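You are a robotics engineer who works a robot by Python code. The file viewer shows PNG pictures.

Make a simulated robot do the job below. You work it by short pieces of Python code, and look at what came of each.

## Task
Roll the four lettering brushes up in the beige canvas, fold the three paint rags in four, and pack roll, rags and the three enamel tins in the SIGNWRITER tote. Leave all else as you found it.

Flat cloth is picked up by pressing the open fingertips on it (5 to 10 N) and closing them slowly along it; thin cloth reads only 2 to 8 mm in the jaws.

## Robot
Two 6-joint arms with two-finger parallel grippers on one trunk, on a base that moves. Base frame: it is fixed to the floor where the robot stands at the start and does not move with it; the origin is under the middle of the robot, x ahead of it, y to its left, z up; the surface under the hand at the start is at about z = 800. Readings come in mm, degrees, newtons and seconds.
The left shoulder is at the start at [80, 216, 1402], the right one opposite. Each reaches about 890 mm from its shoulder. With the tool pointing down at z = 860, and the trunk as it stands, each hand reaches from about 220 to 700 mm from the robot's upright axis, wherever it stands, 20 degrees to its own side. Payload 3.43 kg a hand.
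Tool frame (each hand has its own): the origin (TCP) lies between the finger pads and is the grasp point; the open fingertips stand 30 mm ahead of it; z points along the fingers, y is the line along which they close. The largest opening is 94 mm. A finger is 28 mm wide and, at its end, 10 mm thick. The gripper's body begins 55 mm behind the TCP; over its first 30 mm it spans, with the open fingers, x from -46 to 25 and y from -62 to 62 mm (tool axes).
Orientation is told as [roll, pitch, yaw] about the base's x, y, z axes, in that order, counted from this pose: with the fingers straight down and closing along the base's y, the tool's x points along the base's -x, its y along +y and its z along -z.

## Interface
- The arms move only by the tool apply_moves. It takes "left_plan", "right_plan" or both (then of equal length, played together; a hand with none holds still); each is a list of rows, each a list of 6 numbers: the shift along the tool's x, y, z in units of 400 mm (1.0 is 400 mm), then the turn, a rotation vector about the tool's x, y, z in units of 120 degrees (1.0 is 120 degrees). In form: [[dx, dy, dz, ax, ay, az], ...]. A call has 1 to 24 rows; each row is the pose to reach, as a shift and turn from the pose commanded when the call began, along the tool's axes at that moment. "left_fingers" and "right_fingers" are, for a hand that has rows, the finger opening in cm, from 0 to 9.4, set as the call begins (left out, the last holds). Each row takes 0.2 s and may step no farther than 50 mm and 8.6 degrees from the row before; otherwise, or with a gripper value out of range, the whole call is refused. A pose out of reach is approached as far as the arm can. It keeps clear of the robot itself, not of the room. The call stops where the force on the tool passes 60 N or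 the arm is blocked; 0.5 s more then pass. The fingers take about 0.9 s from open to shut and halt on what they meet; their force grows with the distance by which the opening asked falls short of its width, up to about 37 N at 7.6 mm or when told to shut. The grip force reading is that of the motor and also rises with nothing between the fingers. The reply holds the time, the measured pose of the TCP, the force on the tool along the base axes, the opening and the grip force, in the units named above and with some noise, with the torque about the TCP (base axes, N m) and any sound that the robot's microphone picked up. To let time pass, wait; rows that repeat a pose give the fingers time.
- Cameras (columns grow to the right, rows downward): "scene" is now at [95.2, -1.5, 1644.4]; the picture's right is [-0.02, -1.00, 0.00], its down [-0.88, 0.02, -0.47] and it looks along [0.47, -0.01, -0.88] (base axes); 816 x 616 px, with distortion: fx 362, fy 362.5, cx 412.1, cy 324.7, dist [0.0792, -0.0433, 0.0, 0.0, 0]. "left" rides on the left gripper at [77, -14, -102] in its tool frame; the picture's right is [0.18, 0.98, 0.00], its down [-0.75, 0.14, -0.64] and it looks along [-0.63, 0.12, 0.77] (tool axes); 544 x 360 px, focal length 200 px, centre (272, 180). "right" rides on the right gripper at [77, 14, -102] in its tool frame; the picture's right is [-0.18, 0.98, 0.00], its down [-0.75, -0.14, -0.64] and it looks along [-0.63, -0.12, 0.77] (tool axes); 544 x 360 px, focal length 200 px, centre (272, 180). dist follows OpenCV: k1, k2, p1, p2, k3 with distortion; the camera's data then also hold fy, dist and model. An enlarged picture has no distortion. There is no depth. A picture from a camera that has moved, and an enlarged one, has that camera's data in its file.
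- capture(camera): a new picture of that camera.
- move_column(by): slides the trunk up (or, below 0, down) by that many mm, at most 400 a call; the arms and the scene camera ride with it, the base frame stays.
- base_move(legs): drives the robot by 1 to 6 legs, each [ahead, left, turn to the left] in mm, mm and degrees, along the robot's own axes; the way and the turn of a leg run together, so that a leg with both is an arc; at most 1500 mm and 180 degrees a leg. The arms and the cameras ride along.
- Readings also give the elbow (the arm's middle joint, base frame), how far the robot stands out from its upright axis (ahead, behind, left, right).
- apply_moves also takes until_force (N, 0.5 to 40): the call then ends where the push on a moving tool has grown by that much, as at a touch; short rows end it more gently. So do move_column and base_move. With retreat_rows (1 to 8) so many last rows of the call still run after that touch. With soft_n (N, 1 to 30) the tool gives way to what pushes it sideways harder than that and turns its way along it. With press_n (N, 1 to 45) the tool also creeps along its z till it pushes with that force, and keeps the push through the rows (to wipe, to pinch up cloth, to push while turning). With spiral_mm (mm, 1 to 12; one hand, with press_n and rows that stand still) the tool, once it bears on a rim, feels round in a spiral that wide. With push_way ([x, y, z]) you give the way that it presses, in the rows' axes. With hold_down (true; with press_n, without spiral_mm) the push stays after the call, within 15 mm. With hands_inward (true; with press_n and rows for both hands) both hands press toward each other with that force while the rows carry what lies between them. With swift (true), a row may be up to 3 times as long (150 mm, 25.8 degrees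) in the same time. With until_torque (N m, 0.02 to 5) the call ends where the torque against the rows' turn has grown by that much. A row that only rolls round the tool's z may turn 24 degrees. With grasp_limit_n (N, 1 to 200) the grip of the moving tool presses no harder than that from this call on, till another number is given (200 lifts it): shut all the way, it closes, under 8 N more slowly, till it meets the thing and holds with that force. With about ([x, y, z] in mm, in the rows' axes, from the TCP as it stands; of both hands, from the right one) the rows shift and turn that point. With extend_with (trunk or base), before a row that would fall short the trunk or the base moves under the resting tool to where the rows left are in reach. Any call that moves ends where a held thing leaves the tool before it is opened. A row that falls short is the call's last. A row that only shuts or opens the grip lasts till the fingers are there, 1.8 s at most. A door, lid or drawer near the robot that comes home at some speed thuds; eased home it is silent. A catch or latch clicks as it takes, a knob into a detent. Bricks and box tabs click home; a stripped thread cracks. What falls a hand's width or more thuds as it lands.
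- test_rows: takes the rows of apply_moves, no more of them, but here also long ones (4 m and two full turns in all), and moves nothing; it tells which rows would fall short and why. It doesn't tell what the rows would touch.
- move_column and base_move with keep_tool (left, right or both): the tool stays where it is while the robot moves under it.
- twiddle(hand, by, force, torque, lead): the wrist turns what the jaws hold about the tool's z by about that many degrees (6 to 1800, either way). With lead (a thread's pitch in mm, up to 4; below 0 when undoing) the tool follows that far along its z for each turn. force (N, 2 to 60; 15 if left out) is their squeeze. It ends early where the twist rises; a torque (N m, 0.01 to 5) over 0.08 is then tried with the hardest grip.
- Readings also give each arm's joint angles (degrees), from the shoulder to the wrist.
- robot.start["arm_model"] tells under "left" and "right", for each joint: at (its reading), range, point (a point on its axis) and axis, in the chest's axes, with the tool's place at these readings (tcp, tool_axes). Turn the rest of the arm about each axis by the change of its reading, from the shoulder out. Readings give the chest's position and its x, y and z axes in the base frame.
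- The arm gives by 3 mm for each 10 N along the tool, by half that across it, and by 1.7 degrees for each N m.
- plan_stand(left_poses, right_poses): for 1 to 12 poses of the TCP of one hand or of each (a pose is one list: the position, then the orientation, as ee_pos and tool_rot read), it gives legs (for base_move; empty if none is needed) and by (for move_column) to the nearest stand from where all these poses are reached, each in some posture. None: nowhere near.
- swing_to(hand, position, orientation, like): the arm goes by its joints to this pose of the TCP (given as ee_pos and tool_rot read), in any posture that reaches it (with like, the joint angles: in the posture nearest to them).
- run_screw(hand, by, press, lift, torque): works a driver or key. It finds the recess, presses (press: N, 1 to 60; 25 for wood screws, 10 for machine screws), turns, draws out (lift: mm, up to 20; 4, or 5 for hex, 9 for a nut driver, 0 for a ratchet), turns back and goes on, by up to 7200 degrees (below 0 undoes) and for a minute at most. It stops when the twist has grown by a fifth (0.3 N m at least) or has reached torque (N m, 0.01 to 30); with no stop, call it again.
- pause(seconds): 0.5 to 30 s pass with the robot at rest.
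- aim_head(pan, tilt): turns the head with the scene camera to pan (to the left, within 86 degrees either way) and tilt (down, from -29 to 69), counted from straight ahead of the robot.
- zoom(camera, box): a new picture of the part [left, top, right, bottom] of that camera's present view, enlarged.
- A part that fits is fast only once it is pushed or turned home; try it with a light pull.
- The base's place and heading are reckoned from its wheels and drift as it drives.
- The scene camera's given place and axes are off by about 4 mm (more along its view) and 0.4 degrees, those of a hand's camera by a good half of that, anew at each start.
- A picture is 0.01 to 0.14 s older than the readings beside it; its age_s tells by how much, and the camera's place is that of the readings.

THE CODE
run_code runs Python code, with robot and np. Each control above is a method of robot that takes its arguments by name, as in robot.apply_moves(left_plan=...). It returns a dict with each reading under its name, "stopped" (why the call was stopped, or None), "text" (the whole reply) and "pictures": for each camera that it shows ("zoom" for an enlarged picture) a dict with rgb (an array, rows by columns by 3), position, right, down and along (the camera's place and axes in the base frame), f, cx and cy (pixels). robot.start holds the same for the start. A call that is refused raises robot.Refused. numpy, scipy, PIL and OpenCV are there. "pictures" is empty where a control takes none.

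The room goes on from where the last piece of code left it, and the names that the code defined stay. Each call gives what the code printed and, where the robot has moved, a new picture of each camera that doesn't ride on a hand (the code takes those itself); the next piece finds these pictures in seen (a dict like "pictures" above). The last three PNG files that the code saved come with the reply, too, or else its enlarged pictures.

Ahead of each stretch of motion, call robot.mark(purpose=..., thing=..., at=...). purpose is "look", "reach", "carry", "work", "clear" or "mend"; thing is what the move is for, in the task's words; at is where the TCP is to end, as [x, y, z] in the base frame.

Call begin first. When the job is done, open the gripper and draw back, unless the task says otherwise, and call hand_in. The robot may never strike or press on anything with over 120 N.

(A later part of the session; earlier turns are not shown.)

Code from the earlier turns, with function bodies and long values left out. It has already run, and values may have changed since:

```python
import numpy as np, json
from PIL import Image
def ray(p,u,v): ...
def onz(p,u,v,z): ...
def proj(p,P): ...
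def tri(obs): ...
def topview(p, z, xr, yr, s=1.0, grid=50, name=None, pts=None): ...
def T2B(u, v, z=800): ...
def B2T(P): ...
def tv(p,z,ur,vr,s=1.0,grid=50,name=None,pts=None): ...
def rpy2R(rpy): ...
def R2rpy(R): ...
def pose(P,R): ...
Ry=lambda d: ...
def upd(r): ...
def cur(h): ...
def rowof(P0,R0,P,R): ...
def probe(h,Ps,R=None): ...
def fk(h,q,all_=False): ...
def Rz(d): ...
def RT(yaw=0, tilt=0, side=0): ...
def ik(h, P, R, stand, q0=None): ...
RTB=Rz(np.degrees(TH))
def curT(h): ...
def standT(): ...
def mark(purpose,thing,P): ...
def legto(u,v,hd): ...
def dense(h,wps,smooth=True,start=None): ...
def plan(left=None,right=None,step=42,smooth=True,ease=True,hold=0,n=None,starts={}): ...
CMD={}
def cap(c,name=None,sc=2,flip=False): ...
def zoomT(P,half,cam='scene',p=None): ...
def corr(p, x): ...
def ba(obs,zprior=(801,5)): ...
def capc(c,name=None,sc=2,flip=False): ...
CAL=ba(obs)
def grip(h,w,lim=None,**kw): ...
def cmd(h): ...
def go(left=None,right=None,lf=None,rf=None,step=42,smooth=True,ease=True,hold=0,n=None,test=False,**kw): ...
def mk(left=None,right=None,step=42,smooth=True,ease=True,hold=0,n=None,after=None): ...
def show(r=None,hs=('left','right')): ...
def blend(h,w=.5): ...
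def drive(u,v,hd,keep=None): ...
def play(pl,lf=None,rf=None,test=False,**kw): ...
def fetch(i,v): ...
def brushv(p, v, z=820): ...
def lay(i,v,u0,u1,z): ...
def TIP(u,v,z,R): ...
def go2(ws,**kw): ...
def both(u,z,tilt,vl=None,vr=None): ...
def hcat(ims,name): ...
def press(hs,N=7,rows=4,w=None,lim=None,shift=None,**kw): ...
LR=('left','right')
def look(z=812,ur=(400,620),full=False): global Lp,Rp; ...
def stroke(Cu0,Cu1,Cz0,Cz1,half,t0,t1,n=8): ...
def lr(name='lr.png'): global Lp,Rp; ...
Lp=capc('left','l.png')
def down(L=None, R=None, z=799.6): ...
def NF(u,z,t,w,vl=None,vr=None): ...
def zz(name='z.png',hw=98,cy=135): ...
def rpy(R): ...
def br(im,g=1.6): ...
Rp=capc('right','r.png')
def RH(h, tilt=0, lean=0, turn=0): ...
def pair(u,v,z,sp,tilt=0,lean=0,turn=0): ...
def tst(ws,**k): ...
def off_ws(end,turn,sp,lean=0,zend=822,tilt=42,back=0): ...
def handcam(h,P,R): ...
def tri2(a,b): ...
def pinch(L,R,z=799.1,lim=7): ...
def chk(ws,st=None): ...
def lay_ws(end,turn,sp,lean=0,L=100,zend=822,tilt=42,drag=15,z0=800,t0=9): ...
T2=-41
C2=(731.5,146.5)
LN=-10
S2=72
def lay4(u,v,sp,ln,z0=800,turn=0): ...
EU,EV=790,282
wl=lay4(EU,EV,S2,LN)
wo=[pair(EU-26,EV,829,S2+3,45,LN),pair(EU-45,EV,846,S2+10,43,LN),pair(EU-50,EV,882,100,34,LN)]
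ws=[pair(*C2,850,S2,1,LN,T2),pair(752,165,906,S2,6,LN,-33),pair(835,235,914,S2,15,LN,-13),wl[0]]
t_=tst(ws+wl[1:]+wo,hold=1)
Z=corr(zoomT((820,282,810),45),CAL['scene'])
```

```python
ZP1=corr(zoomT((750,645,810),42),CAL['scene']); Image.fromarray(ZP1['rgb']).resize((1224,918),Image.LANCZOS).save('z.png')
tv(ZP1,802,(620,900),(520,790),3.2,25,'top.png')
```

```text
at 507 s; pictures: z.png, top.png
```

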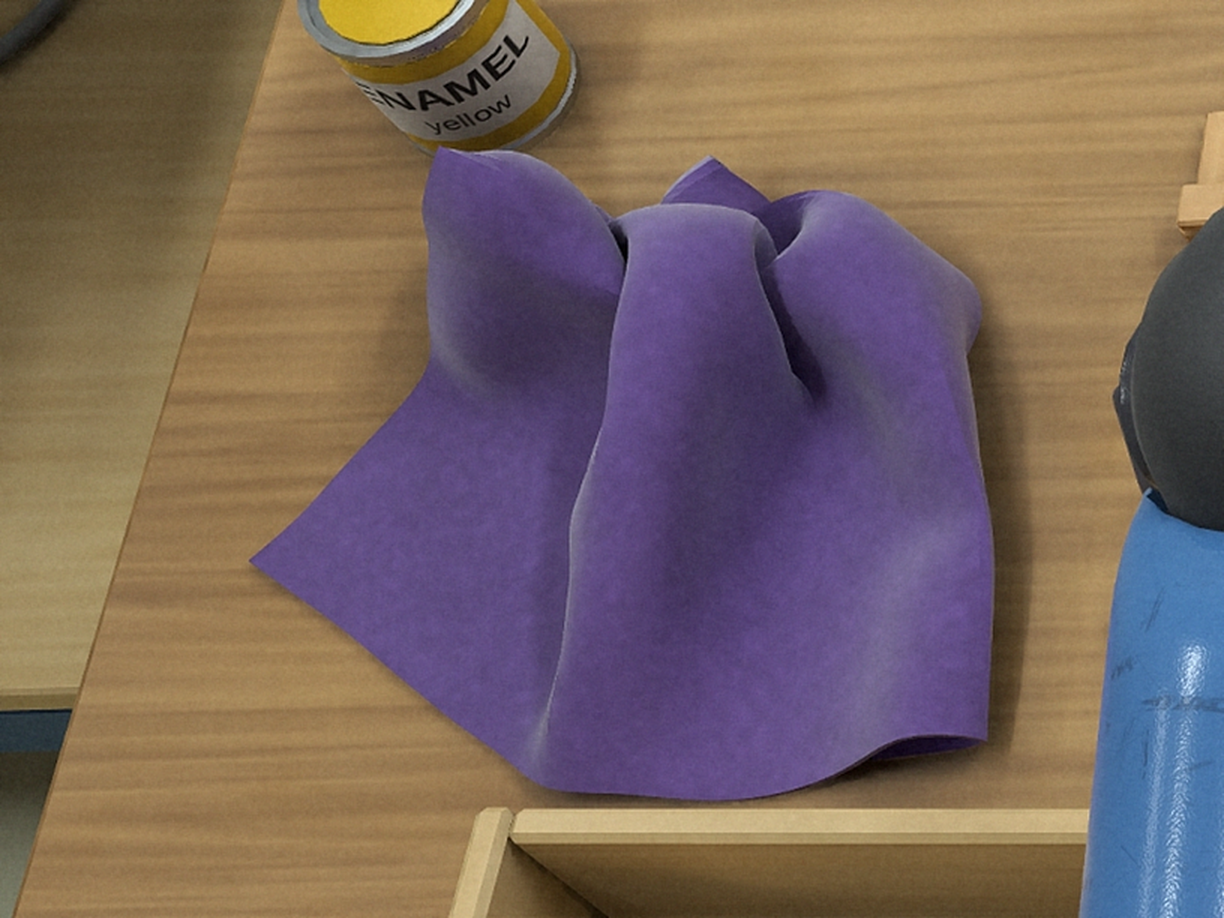

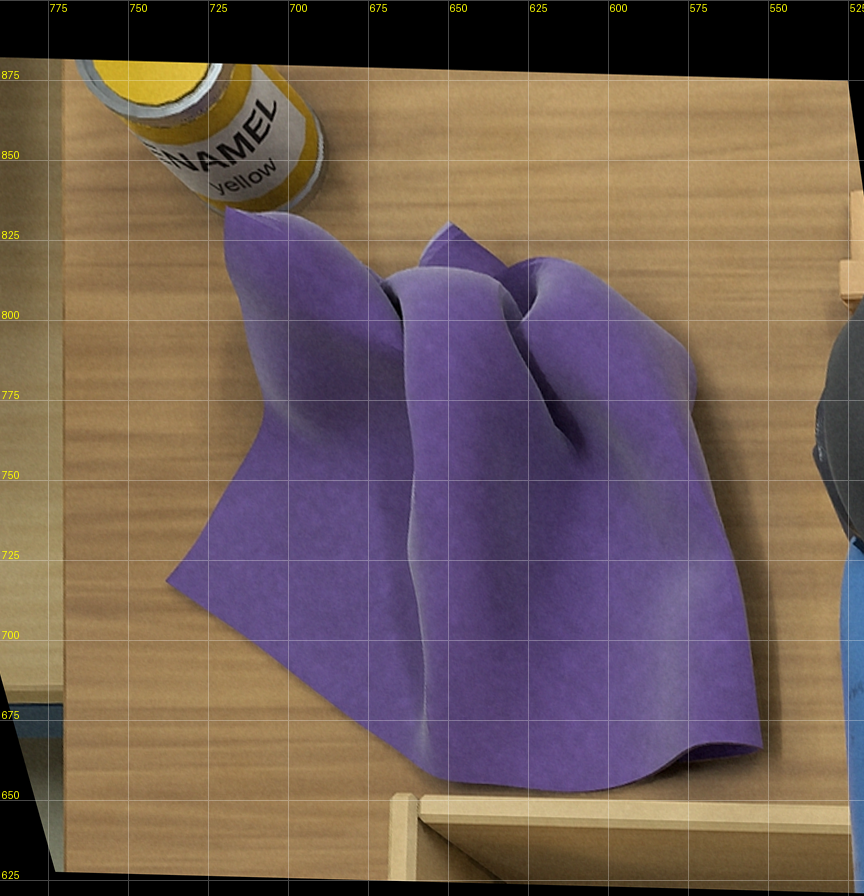

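```python
PA=TIP(732,708,799,RH('left',0,0,-37)); PB=TIP(692,575,803,RH('right',0,0,5))
for st in [(190,385,0,1421),(190,385,8,1421),(190,385,14,1421),(190,385,8,1380),(190,385,0,1340),(160,400,12,1400)]:
    print(st,end=' '); chk([(PA,PB)],st)
o=robot.plan_stand(left_poses=[[float(x) for x in RTB@PA[0]]+rpy(PA[1])],right_poses=[[float(x) for x in RTB@PB[0]]+rpy(PB[1])]); print(o['text'])
S=capc('scene','scene.png')
```

```text
(190, 385, 0, 1421)   13 el  65 w  -86 r -140 e0.0   -44 el  12 w  -61 r  -51 e12.7
(190, 385, 8, 1421)    3 el  56 w  -83 r -138 e0.0   -37 el  31 w  -72 r  -50 e0.0
(190, 385, 14, 1421)   -4 el  47 w  -79 r -137 e0.0   -32 el  46 w  -79 r  -49 e0.0
(190, 385, 8, 1380)    3 el  66 w  -91 r -138 e0.0   -37 el  48 w  -84 r  -50 e0.0
(190, 385, 0, 1340)   13 el  81 w -101 r -140 e0.0   -44 el  44 w  -86 r  -51 e0.0
(160, 400, 12, 1400)   -3 el  45 w  -80 r -136 e0.0   -30 el  43 w  -80 r  -53 e0.0
legs: [[0.0, 225.0, 0.0], [0.0, 0.0, 15.0]]
by: -200.0
at 507 s; pictures: scene, scene.png
```

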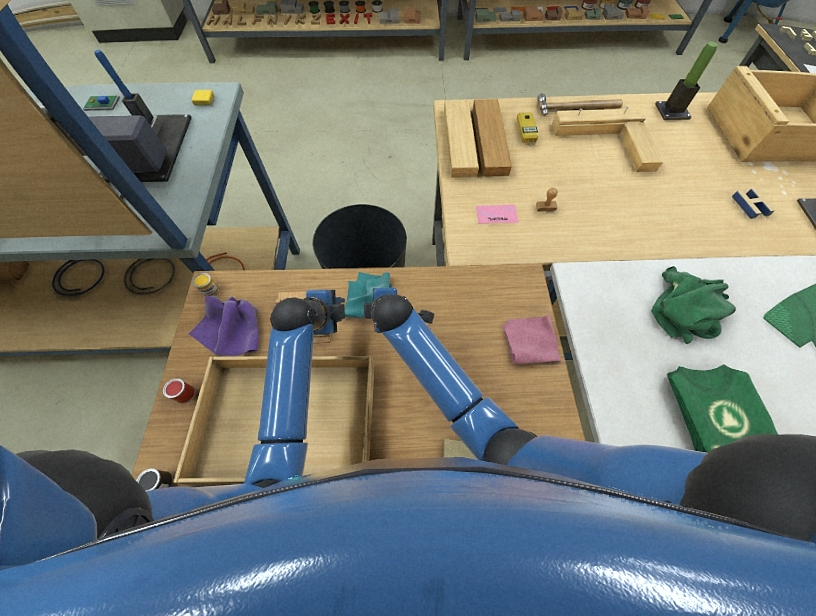

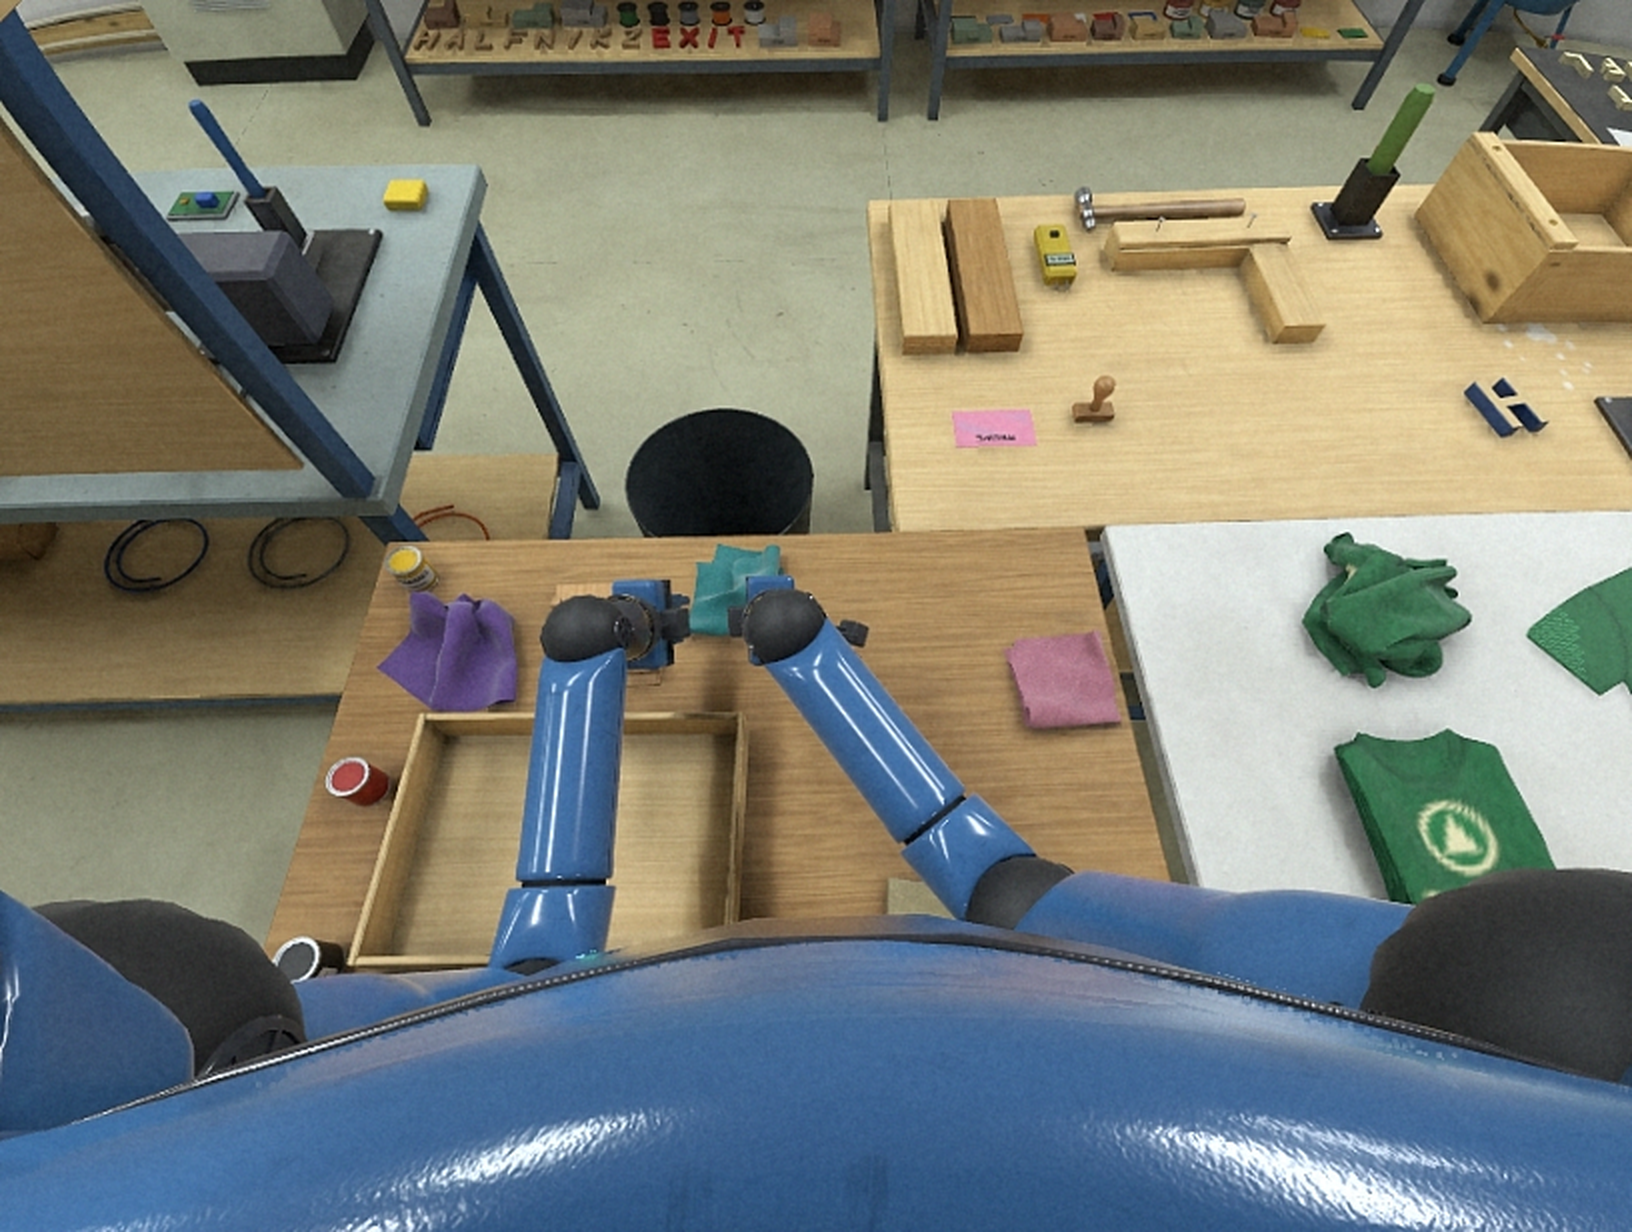

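```python
mark('reach','purple paint rag',(732,708,860))
r=drive(182,385,13); show()
ZT=corr(zoomT((820,282,810),40),CAL['scene']); tv(ZT,806,(720,930),(180,390),3.5,25,'top2.png')
Lw=[TIP(715,700,872,RH('left',14,0,-12)),TIP(730,708,845,RH('left',0,0,-37))]; Rw=[TIP(696,574,870,RH('right',14,0,8)),TIP(690,573,848,RH('right',0,0,5))]
chk(list(zip(Lw,Rw))); print(tst(list(zip(Lw,Rw)),hold=2))
lr()
```

```text
left T [662.1 683.2 905.9] z [ 0.58 -0.05 -0.81] y [0.81 0.19 0.56] F [-0.8  0.3 -0.2] w 28.3 g 0.0 q [-0.2, -2.5, 0.0, 102.0, 11.1, -65.6, -94.5]
right T [687.3 576.  906.4] z [ 0.5   0.29 -0.82] y [-0.81 -0.19 -0.56] F [-0.8  0.5  0.7] w 28.1 g 0.1 q [-35.9, 10.6, 0.0, 86.6, -11.7, -63.8, -55.5]
t 509.4 stand [ 183.9  387.8   13.1 1421. ]
['stops so far: 1']
  -1 el  83 w  -87 r -114 e0.0   -35 el  73 w  -85 r  -50 e0.0
  -3 el  60 w  -89 r -137 e0.0   -32 el  57 w  -88 r  -50 e0.0
every row is in reach
at 509 s; pictures: scene, top2.png, lr.png
```

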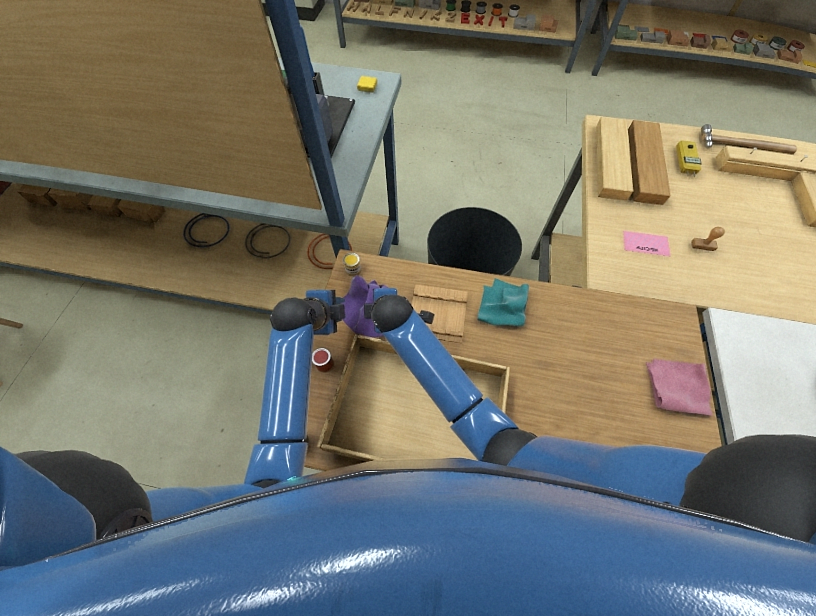

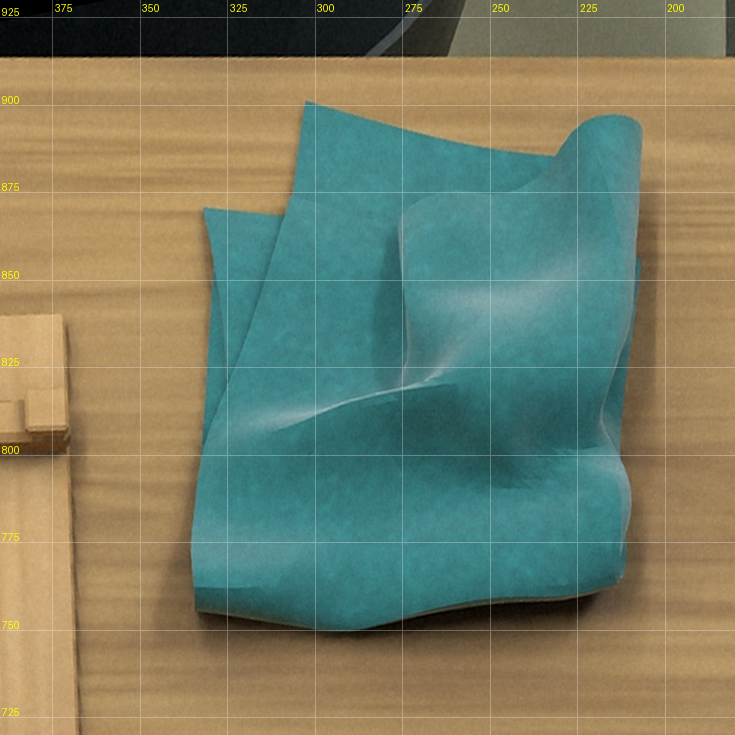

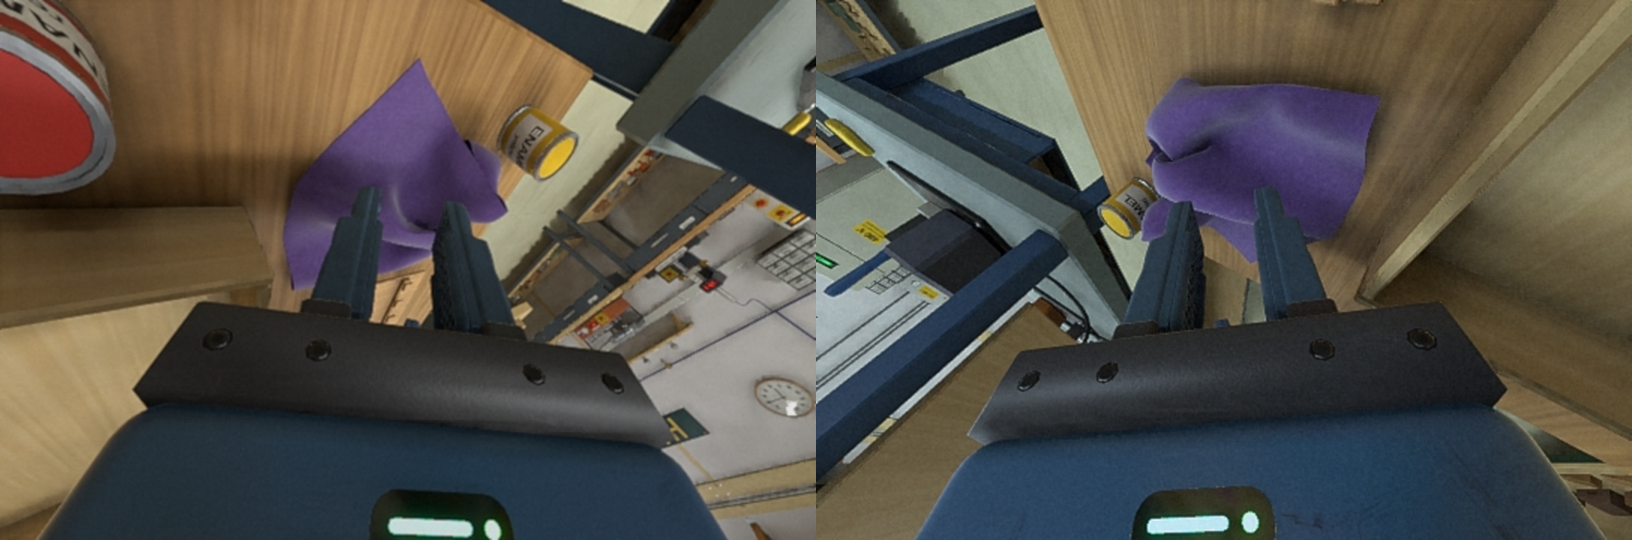

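```python
r=go(Lw,Rw,lf=44,rf=44); show(); lr()
a=tv(Lp,802,(630,800),(620,770),4.5,10); b=tv(Rp,807,(630,800),(520,670),4.5,10)
hcat([a,b],'top.png')
zz('z2.png',hw=110,cy=135)
```

```text
left T [730.3 706.1 876.1] z [-0.  0. -1.] y [ 0.8 -0.6 -0. ] F [-1.4 -1.1  1.7] w 44.2 g 0.1 q [-3.1, 29.5, 0.0, 59.6, -0.1, -89.3, -136.7]
right T [690.6 571.3 878.4] z [ 0.01  0.   -1.  ] y [-1.   -0.09 -0.01] F [-0.8 -0.6 -1. ] w 43.9 g 0.1 q [-31.6, 31.1, 0.0, 57.2, -0.2, -88.1, -50.5]
t 511.7 stand [ 183.9  387.5   13.1 1421. ]
['stops so far: 1']
at 512 s; pictures: scene, lr.png, top.png, z2.png
```

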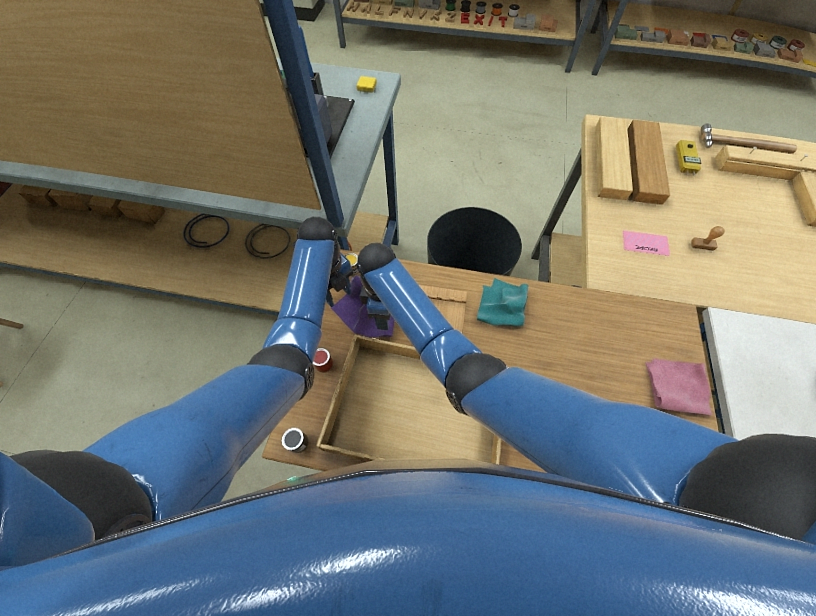

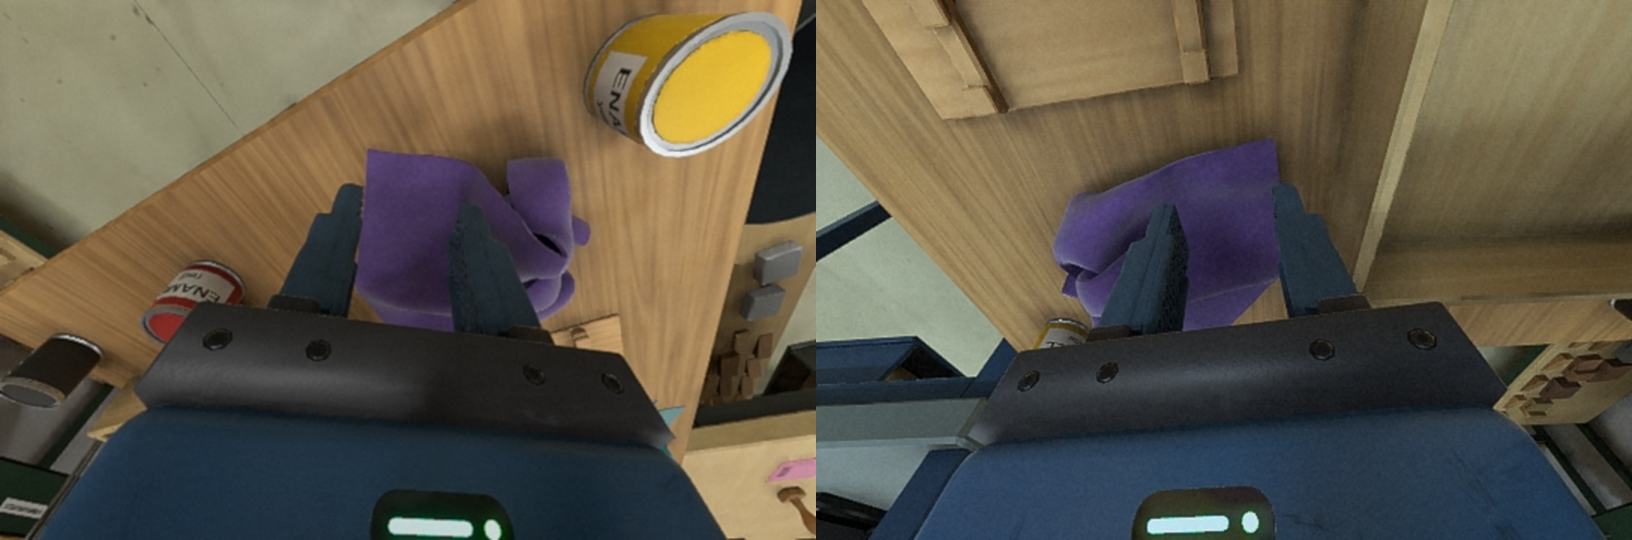

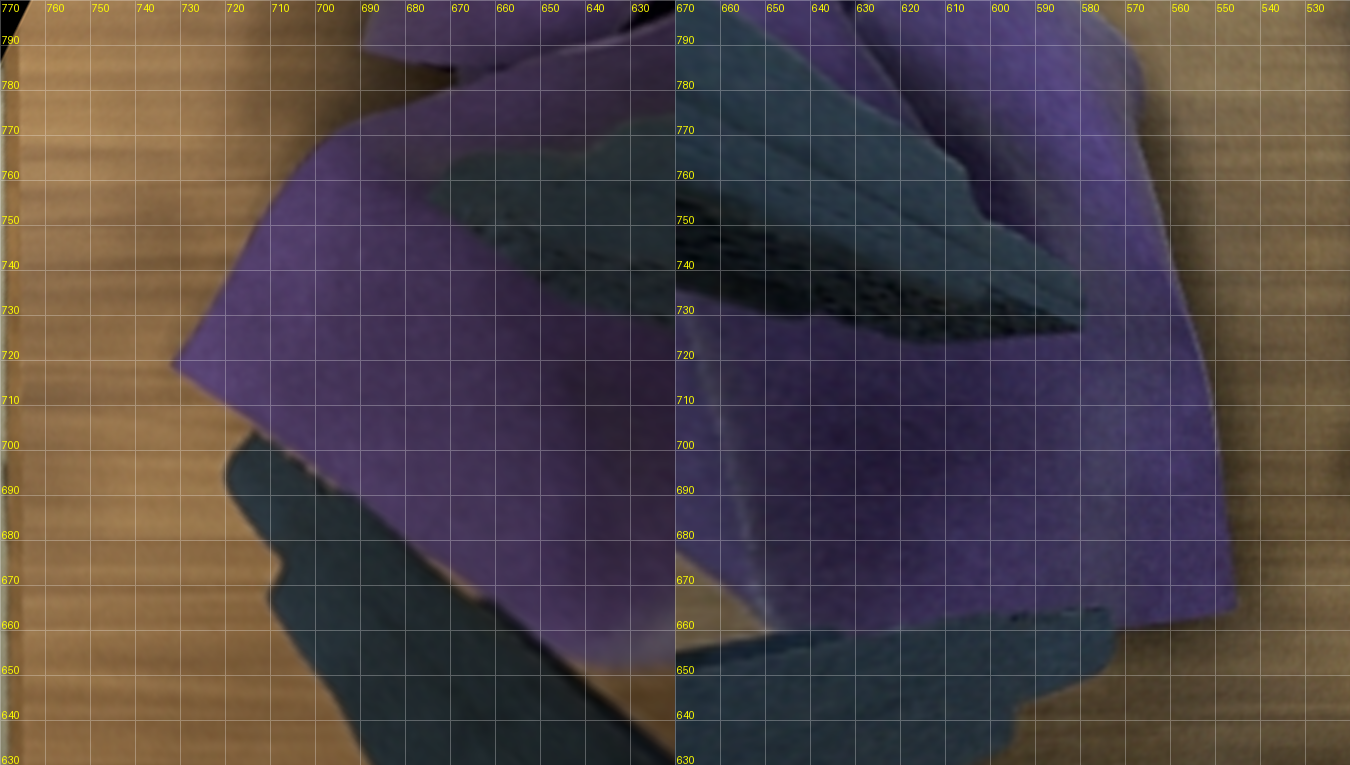

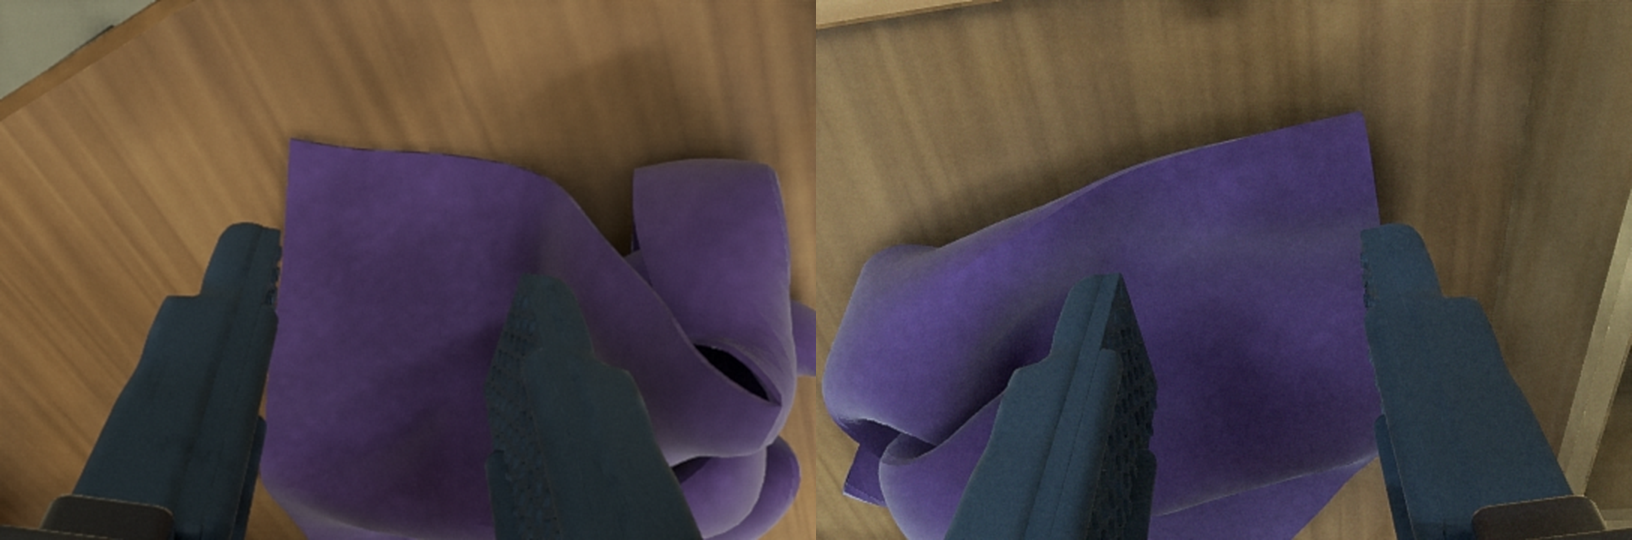

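```python
Ra=RH('left',0,0,-37); Rb=RH('right',0,0,-5)
mark('reach','purple paint rag',(730.4,702,831))
r=go([TIP(730.4,702,818,Ra),TIP(730.4,702,805,Ra),TIP(730.4,702,799.1,Ra)],[TIP(687,569,820,Rb),TIP(687,568,808,Rb),TIP(687,568,802.6,Rb)],step=9,ease=False,smooth=False); show()
r=grip(LR,12,7); zz('z.png',hw=110,cy=135)
r=grip(LR,0,20); CMD.clear(); show(); zz('z2.png',hw=110,cy=135)
```

```text
left T [730.7 701.4 831.5] z [ 0.  0. -1.] y [ 0.8 -0.6  0. ] F [-0.6 -0.5  7.1] w 44.2 g 0.0 q [-3.6, 31.4, 0.0, 48.0, -0.1, -79.2, -136.0]
right T [686.3 567.2 833. ] z [-0.  0. -1.] y [-1.    0.09  0.  ] F [0.1 0.1 0.8] w 43.9 g 0.0 q [-31.4, 32.6, 0.0, 46.3, 0.3, -78.9, -40.9]
t 514.5 stand [ 183.9  387.5   13.1 1421. ]
['stops so far: 1']
left T [731.2 700.9 831.5] z [ 0.01  0.   -1.  ] y [ 0.8 -0.6  0. ] F [ 0.6 -0.9  5.1] w 2.7 g 18.3 q [-3.7, 31.4, 0.0, 48.1, -0.2, -79.1, -136.4]
right T [685.5 567.5 833.1] z [ 0.    0.01 -1.  ] y [-1.    0.09  0.  ] F [-0.3  0.2  1.3] w 2.4 g 18.4 q [-31.5, 32.1, 0.0, 47.1, 0.2, -78.9, -40.7]
t 518.7 stand [ 183.9  387.5   13.1 1421. ]
['stops so far: 1']
at 519 s; pictures: scene, z.png, z2.png
```

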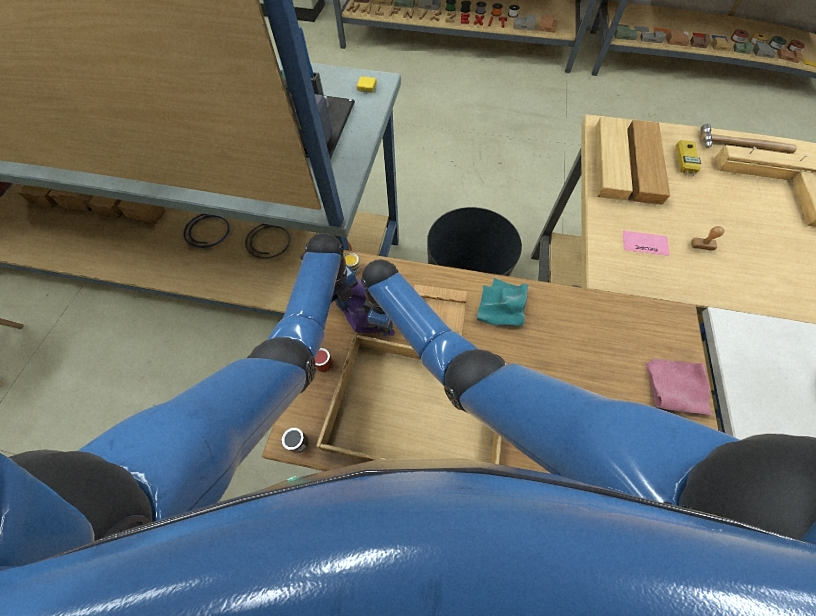

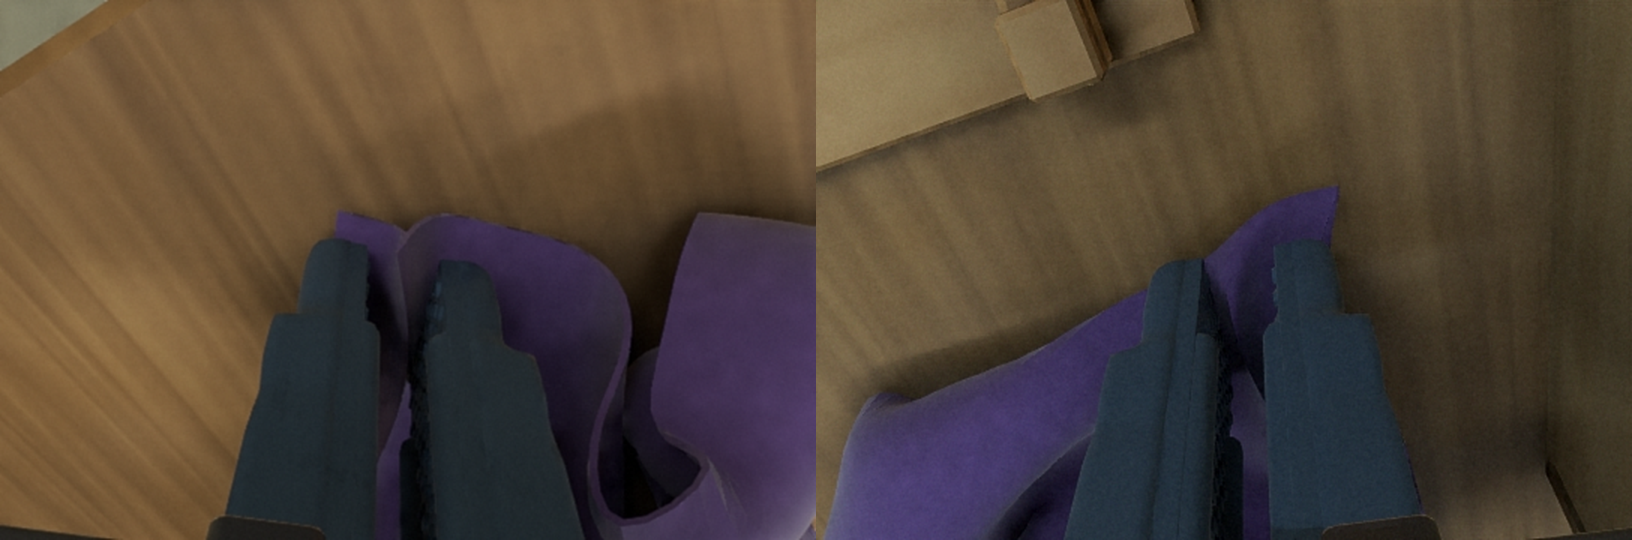

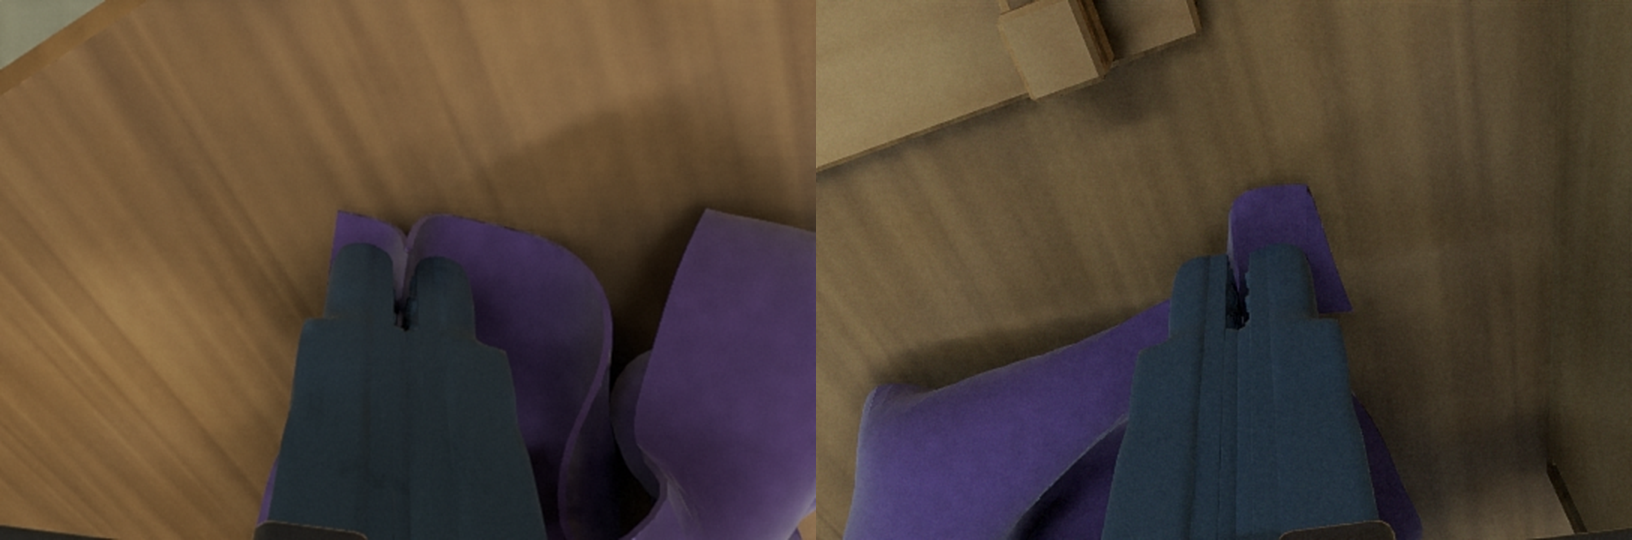

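```python
ws=[(TIP(724,698,860,RH('left',2,0,-28)),TIP(684,560,860,RH('right',2,0,-8))),pair(712,620,970,156,13,0,-4),pair(735,600,1080,162,28,0,13)]
chk(ws); t_=tst(ws,hold=1); print(t_)
if t_.startswith('every'):
    mark('work','purple paint rag',(703,676,1106))
    r=go2(ws,step=32); show(); lr()
    Z=corr(zoomT((735,600,960),80),CAL['scene']); Image.fromarray(Z['rgb']).resize((1224,918),Image.LANCZOS).save('z.png')
```

```text
-3 el  68 w  -92 r -128 e0.0   -32 el  66 w  -92 r  -37 e0.0
  -2 el  96 w -103 r -104 e0.0   -32 el  89 w -105 r  -44 e0.0
  -8 el 117 w -107 r  -85 e0.0   -29 el 106 w -105 r  -68 e0.0
every row is in reach
left T [ 703.3  676.4 1104.5] z [ 0.45  0.11 -0.88] y [0.86 0.2  0.47] F [-2.7  0.4  1.1] w 2.5 g 17.8 q [-7.4, 18.3, 0.0, 116.5, -3.6, -107.1, -84.4]
right T [ 741.1  518.8 1106.3] z [ 0.46  0.1  -0.88] y [-0.86 -0.2  -0.47] F [-1.2 -0.4 -0.2] w 2.4 g 18.5 q [-28.8, 25.4, 0.0, 105.0, -13.9, -105.2, -67.9]
t 521.3 stand [ 183.9  387.5   13.1 1421. ]
['stops so far: 1']
at 523 s; pictures: scene, lr.png, z.png
```

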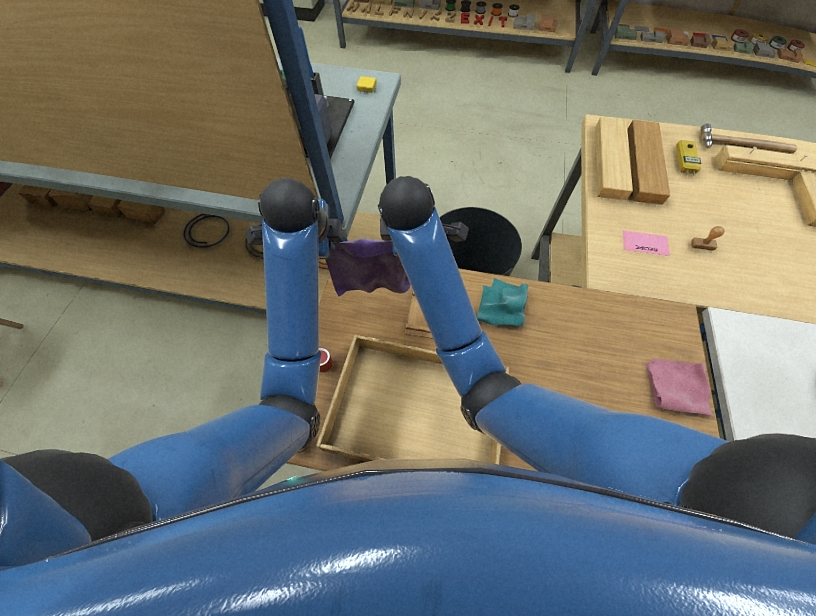

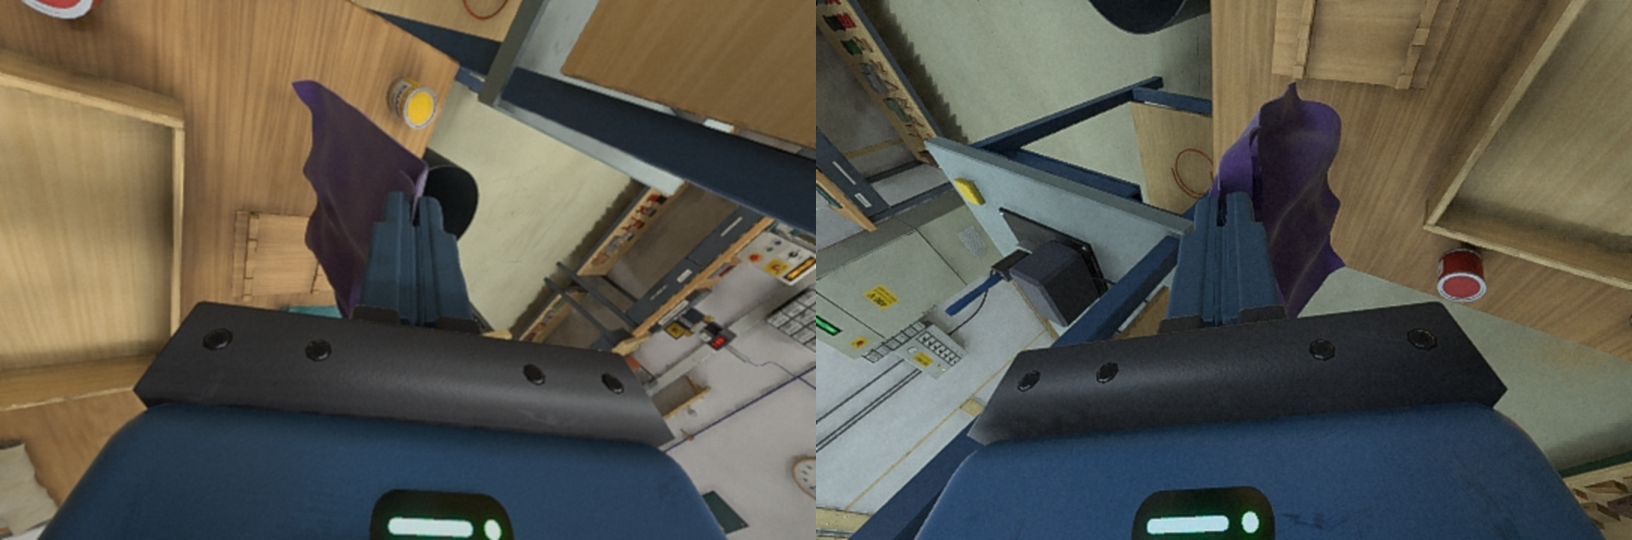

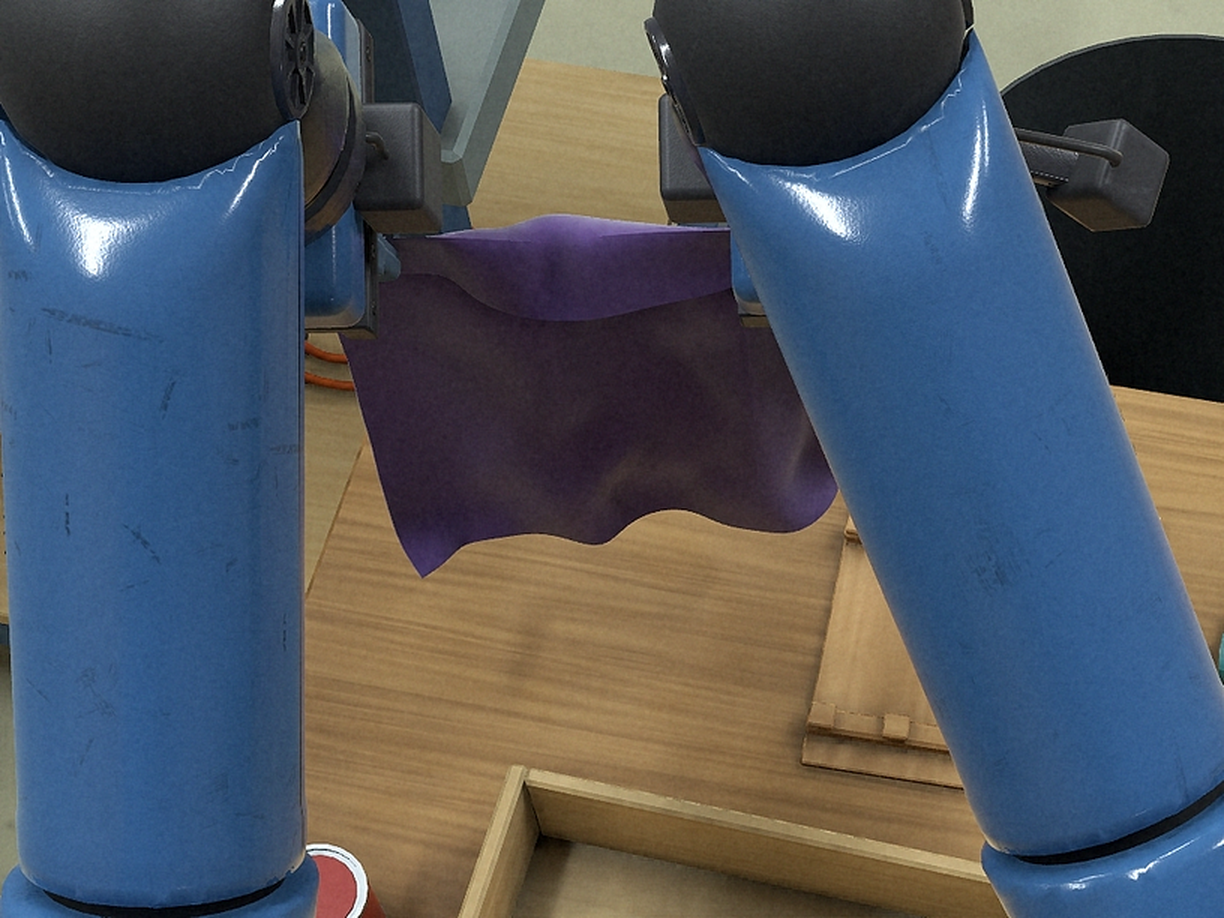

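```python
mark('carry','purple paint rag',(800,170,1062))
r=drive(140,100,0)
ws=[pair(812,88,1040,166,25)]
chk(ws)
r=go2(ws,step=30); show(); lr()
Z=corr(zoomT((812,70,930),70),CAL['scene']); Image.fromarray(Z['rgb']).resize((1224,918),Image.LANCZOS).save('z.png')
zz('z2.png',hw=110,cy=115)
```

```text
-16 el  87 w  -95 r  -76 e0.0   -14 el  89 w  -95 r  -78 e0.0
left T [ 799.6  172.1 1067. ] z [ 0.42  0.   -0.91] y [0.91 0.   0.42] F [-0.6 -0.5  1.2] w 2.5 g 18.3 q [-16.5, 31.6, 0.0, 87.4, -6.9, -94.8, -75.5]
right T [ 799.8    4.8 1067.2] z [ 0.42  0.   -0.91] y [-0.91 -0.   -0.42] F [-0.9  0.1  0.3] w 2.4 g 18.3 q [-13.3, 30.5, 0.0, 89.3, -5.6, -95.3, -78.5]
t 528.0 stand [ 135.9  101.5    0.  1421. ]
['stops so far: 1']
at 530 s; pictures: scene, lr.png, z.png, z2.png
```

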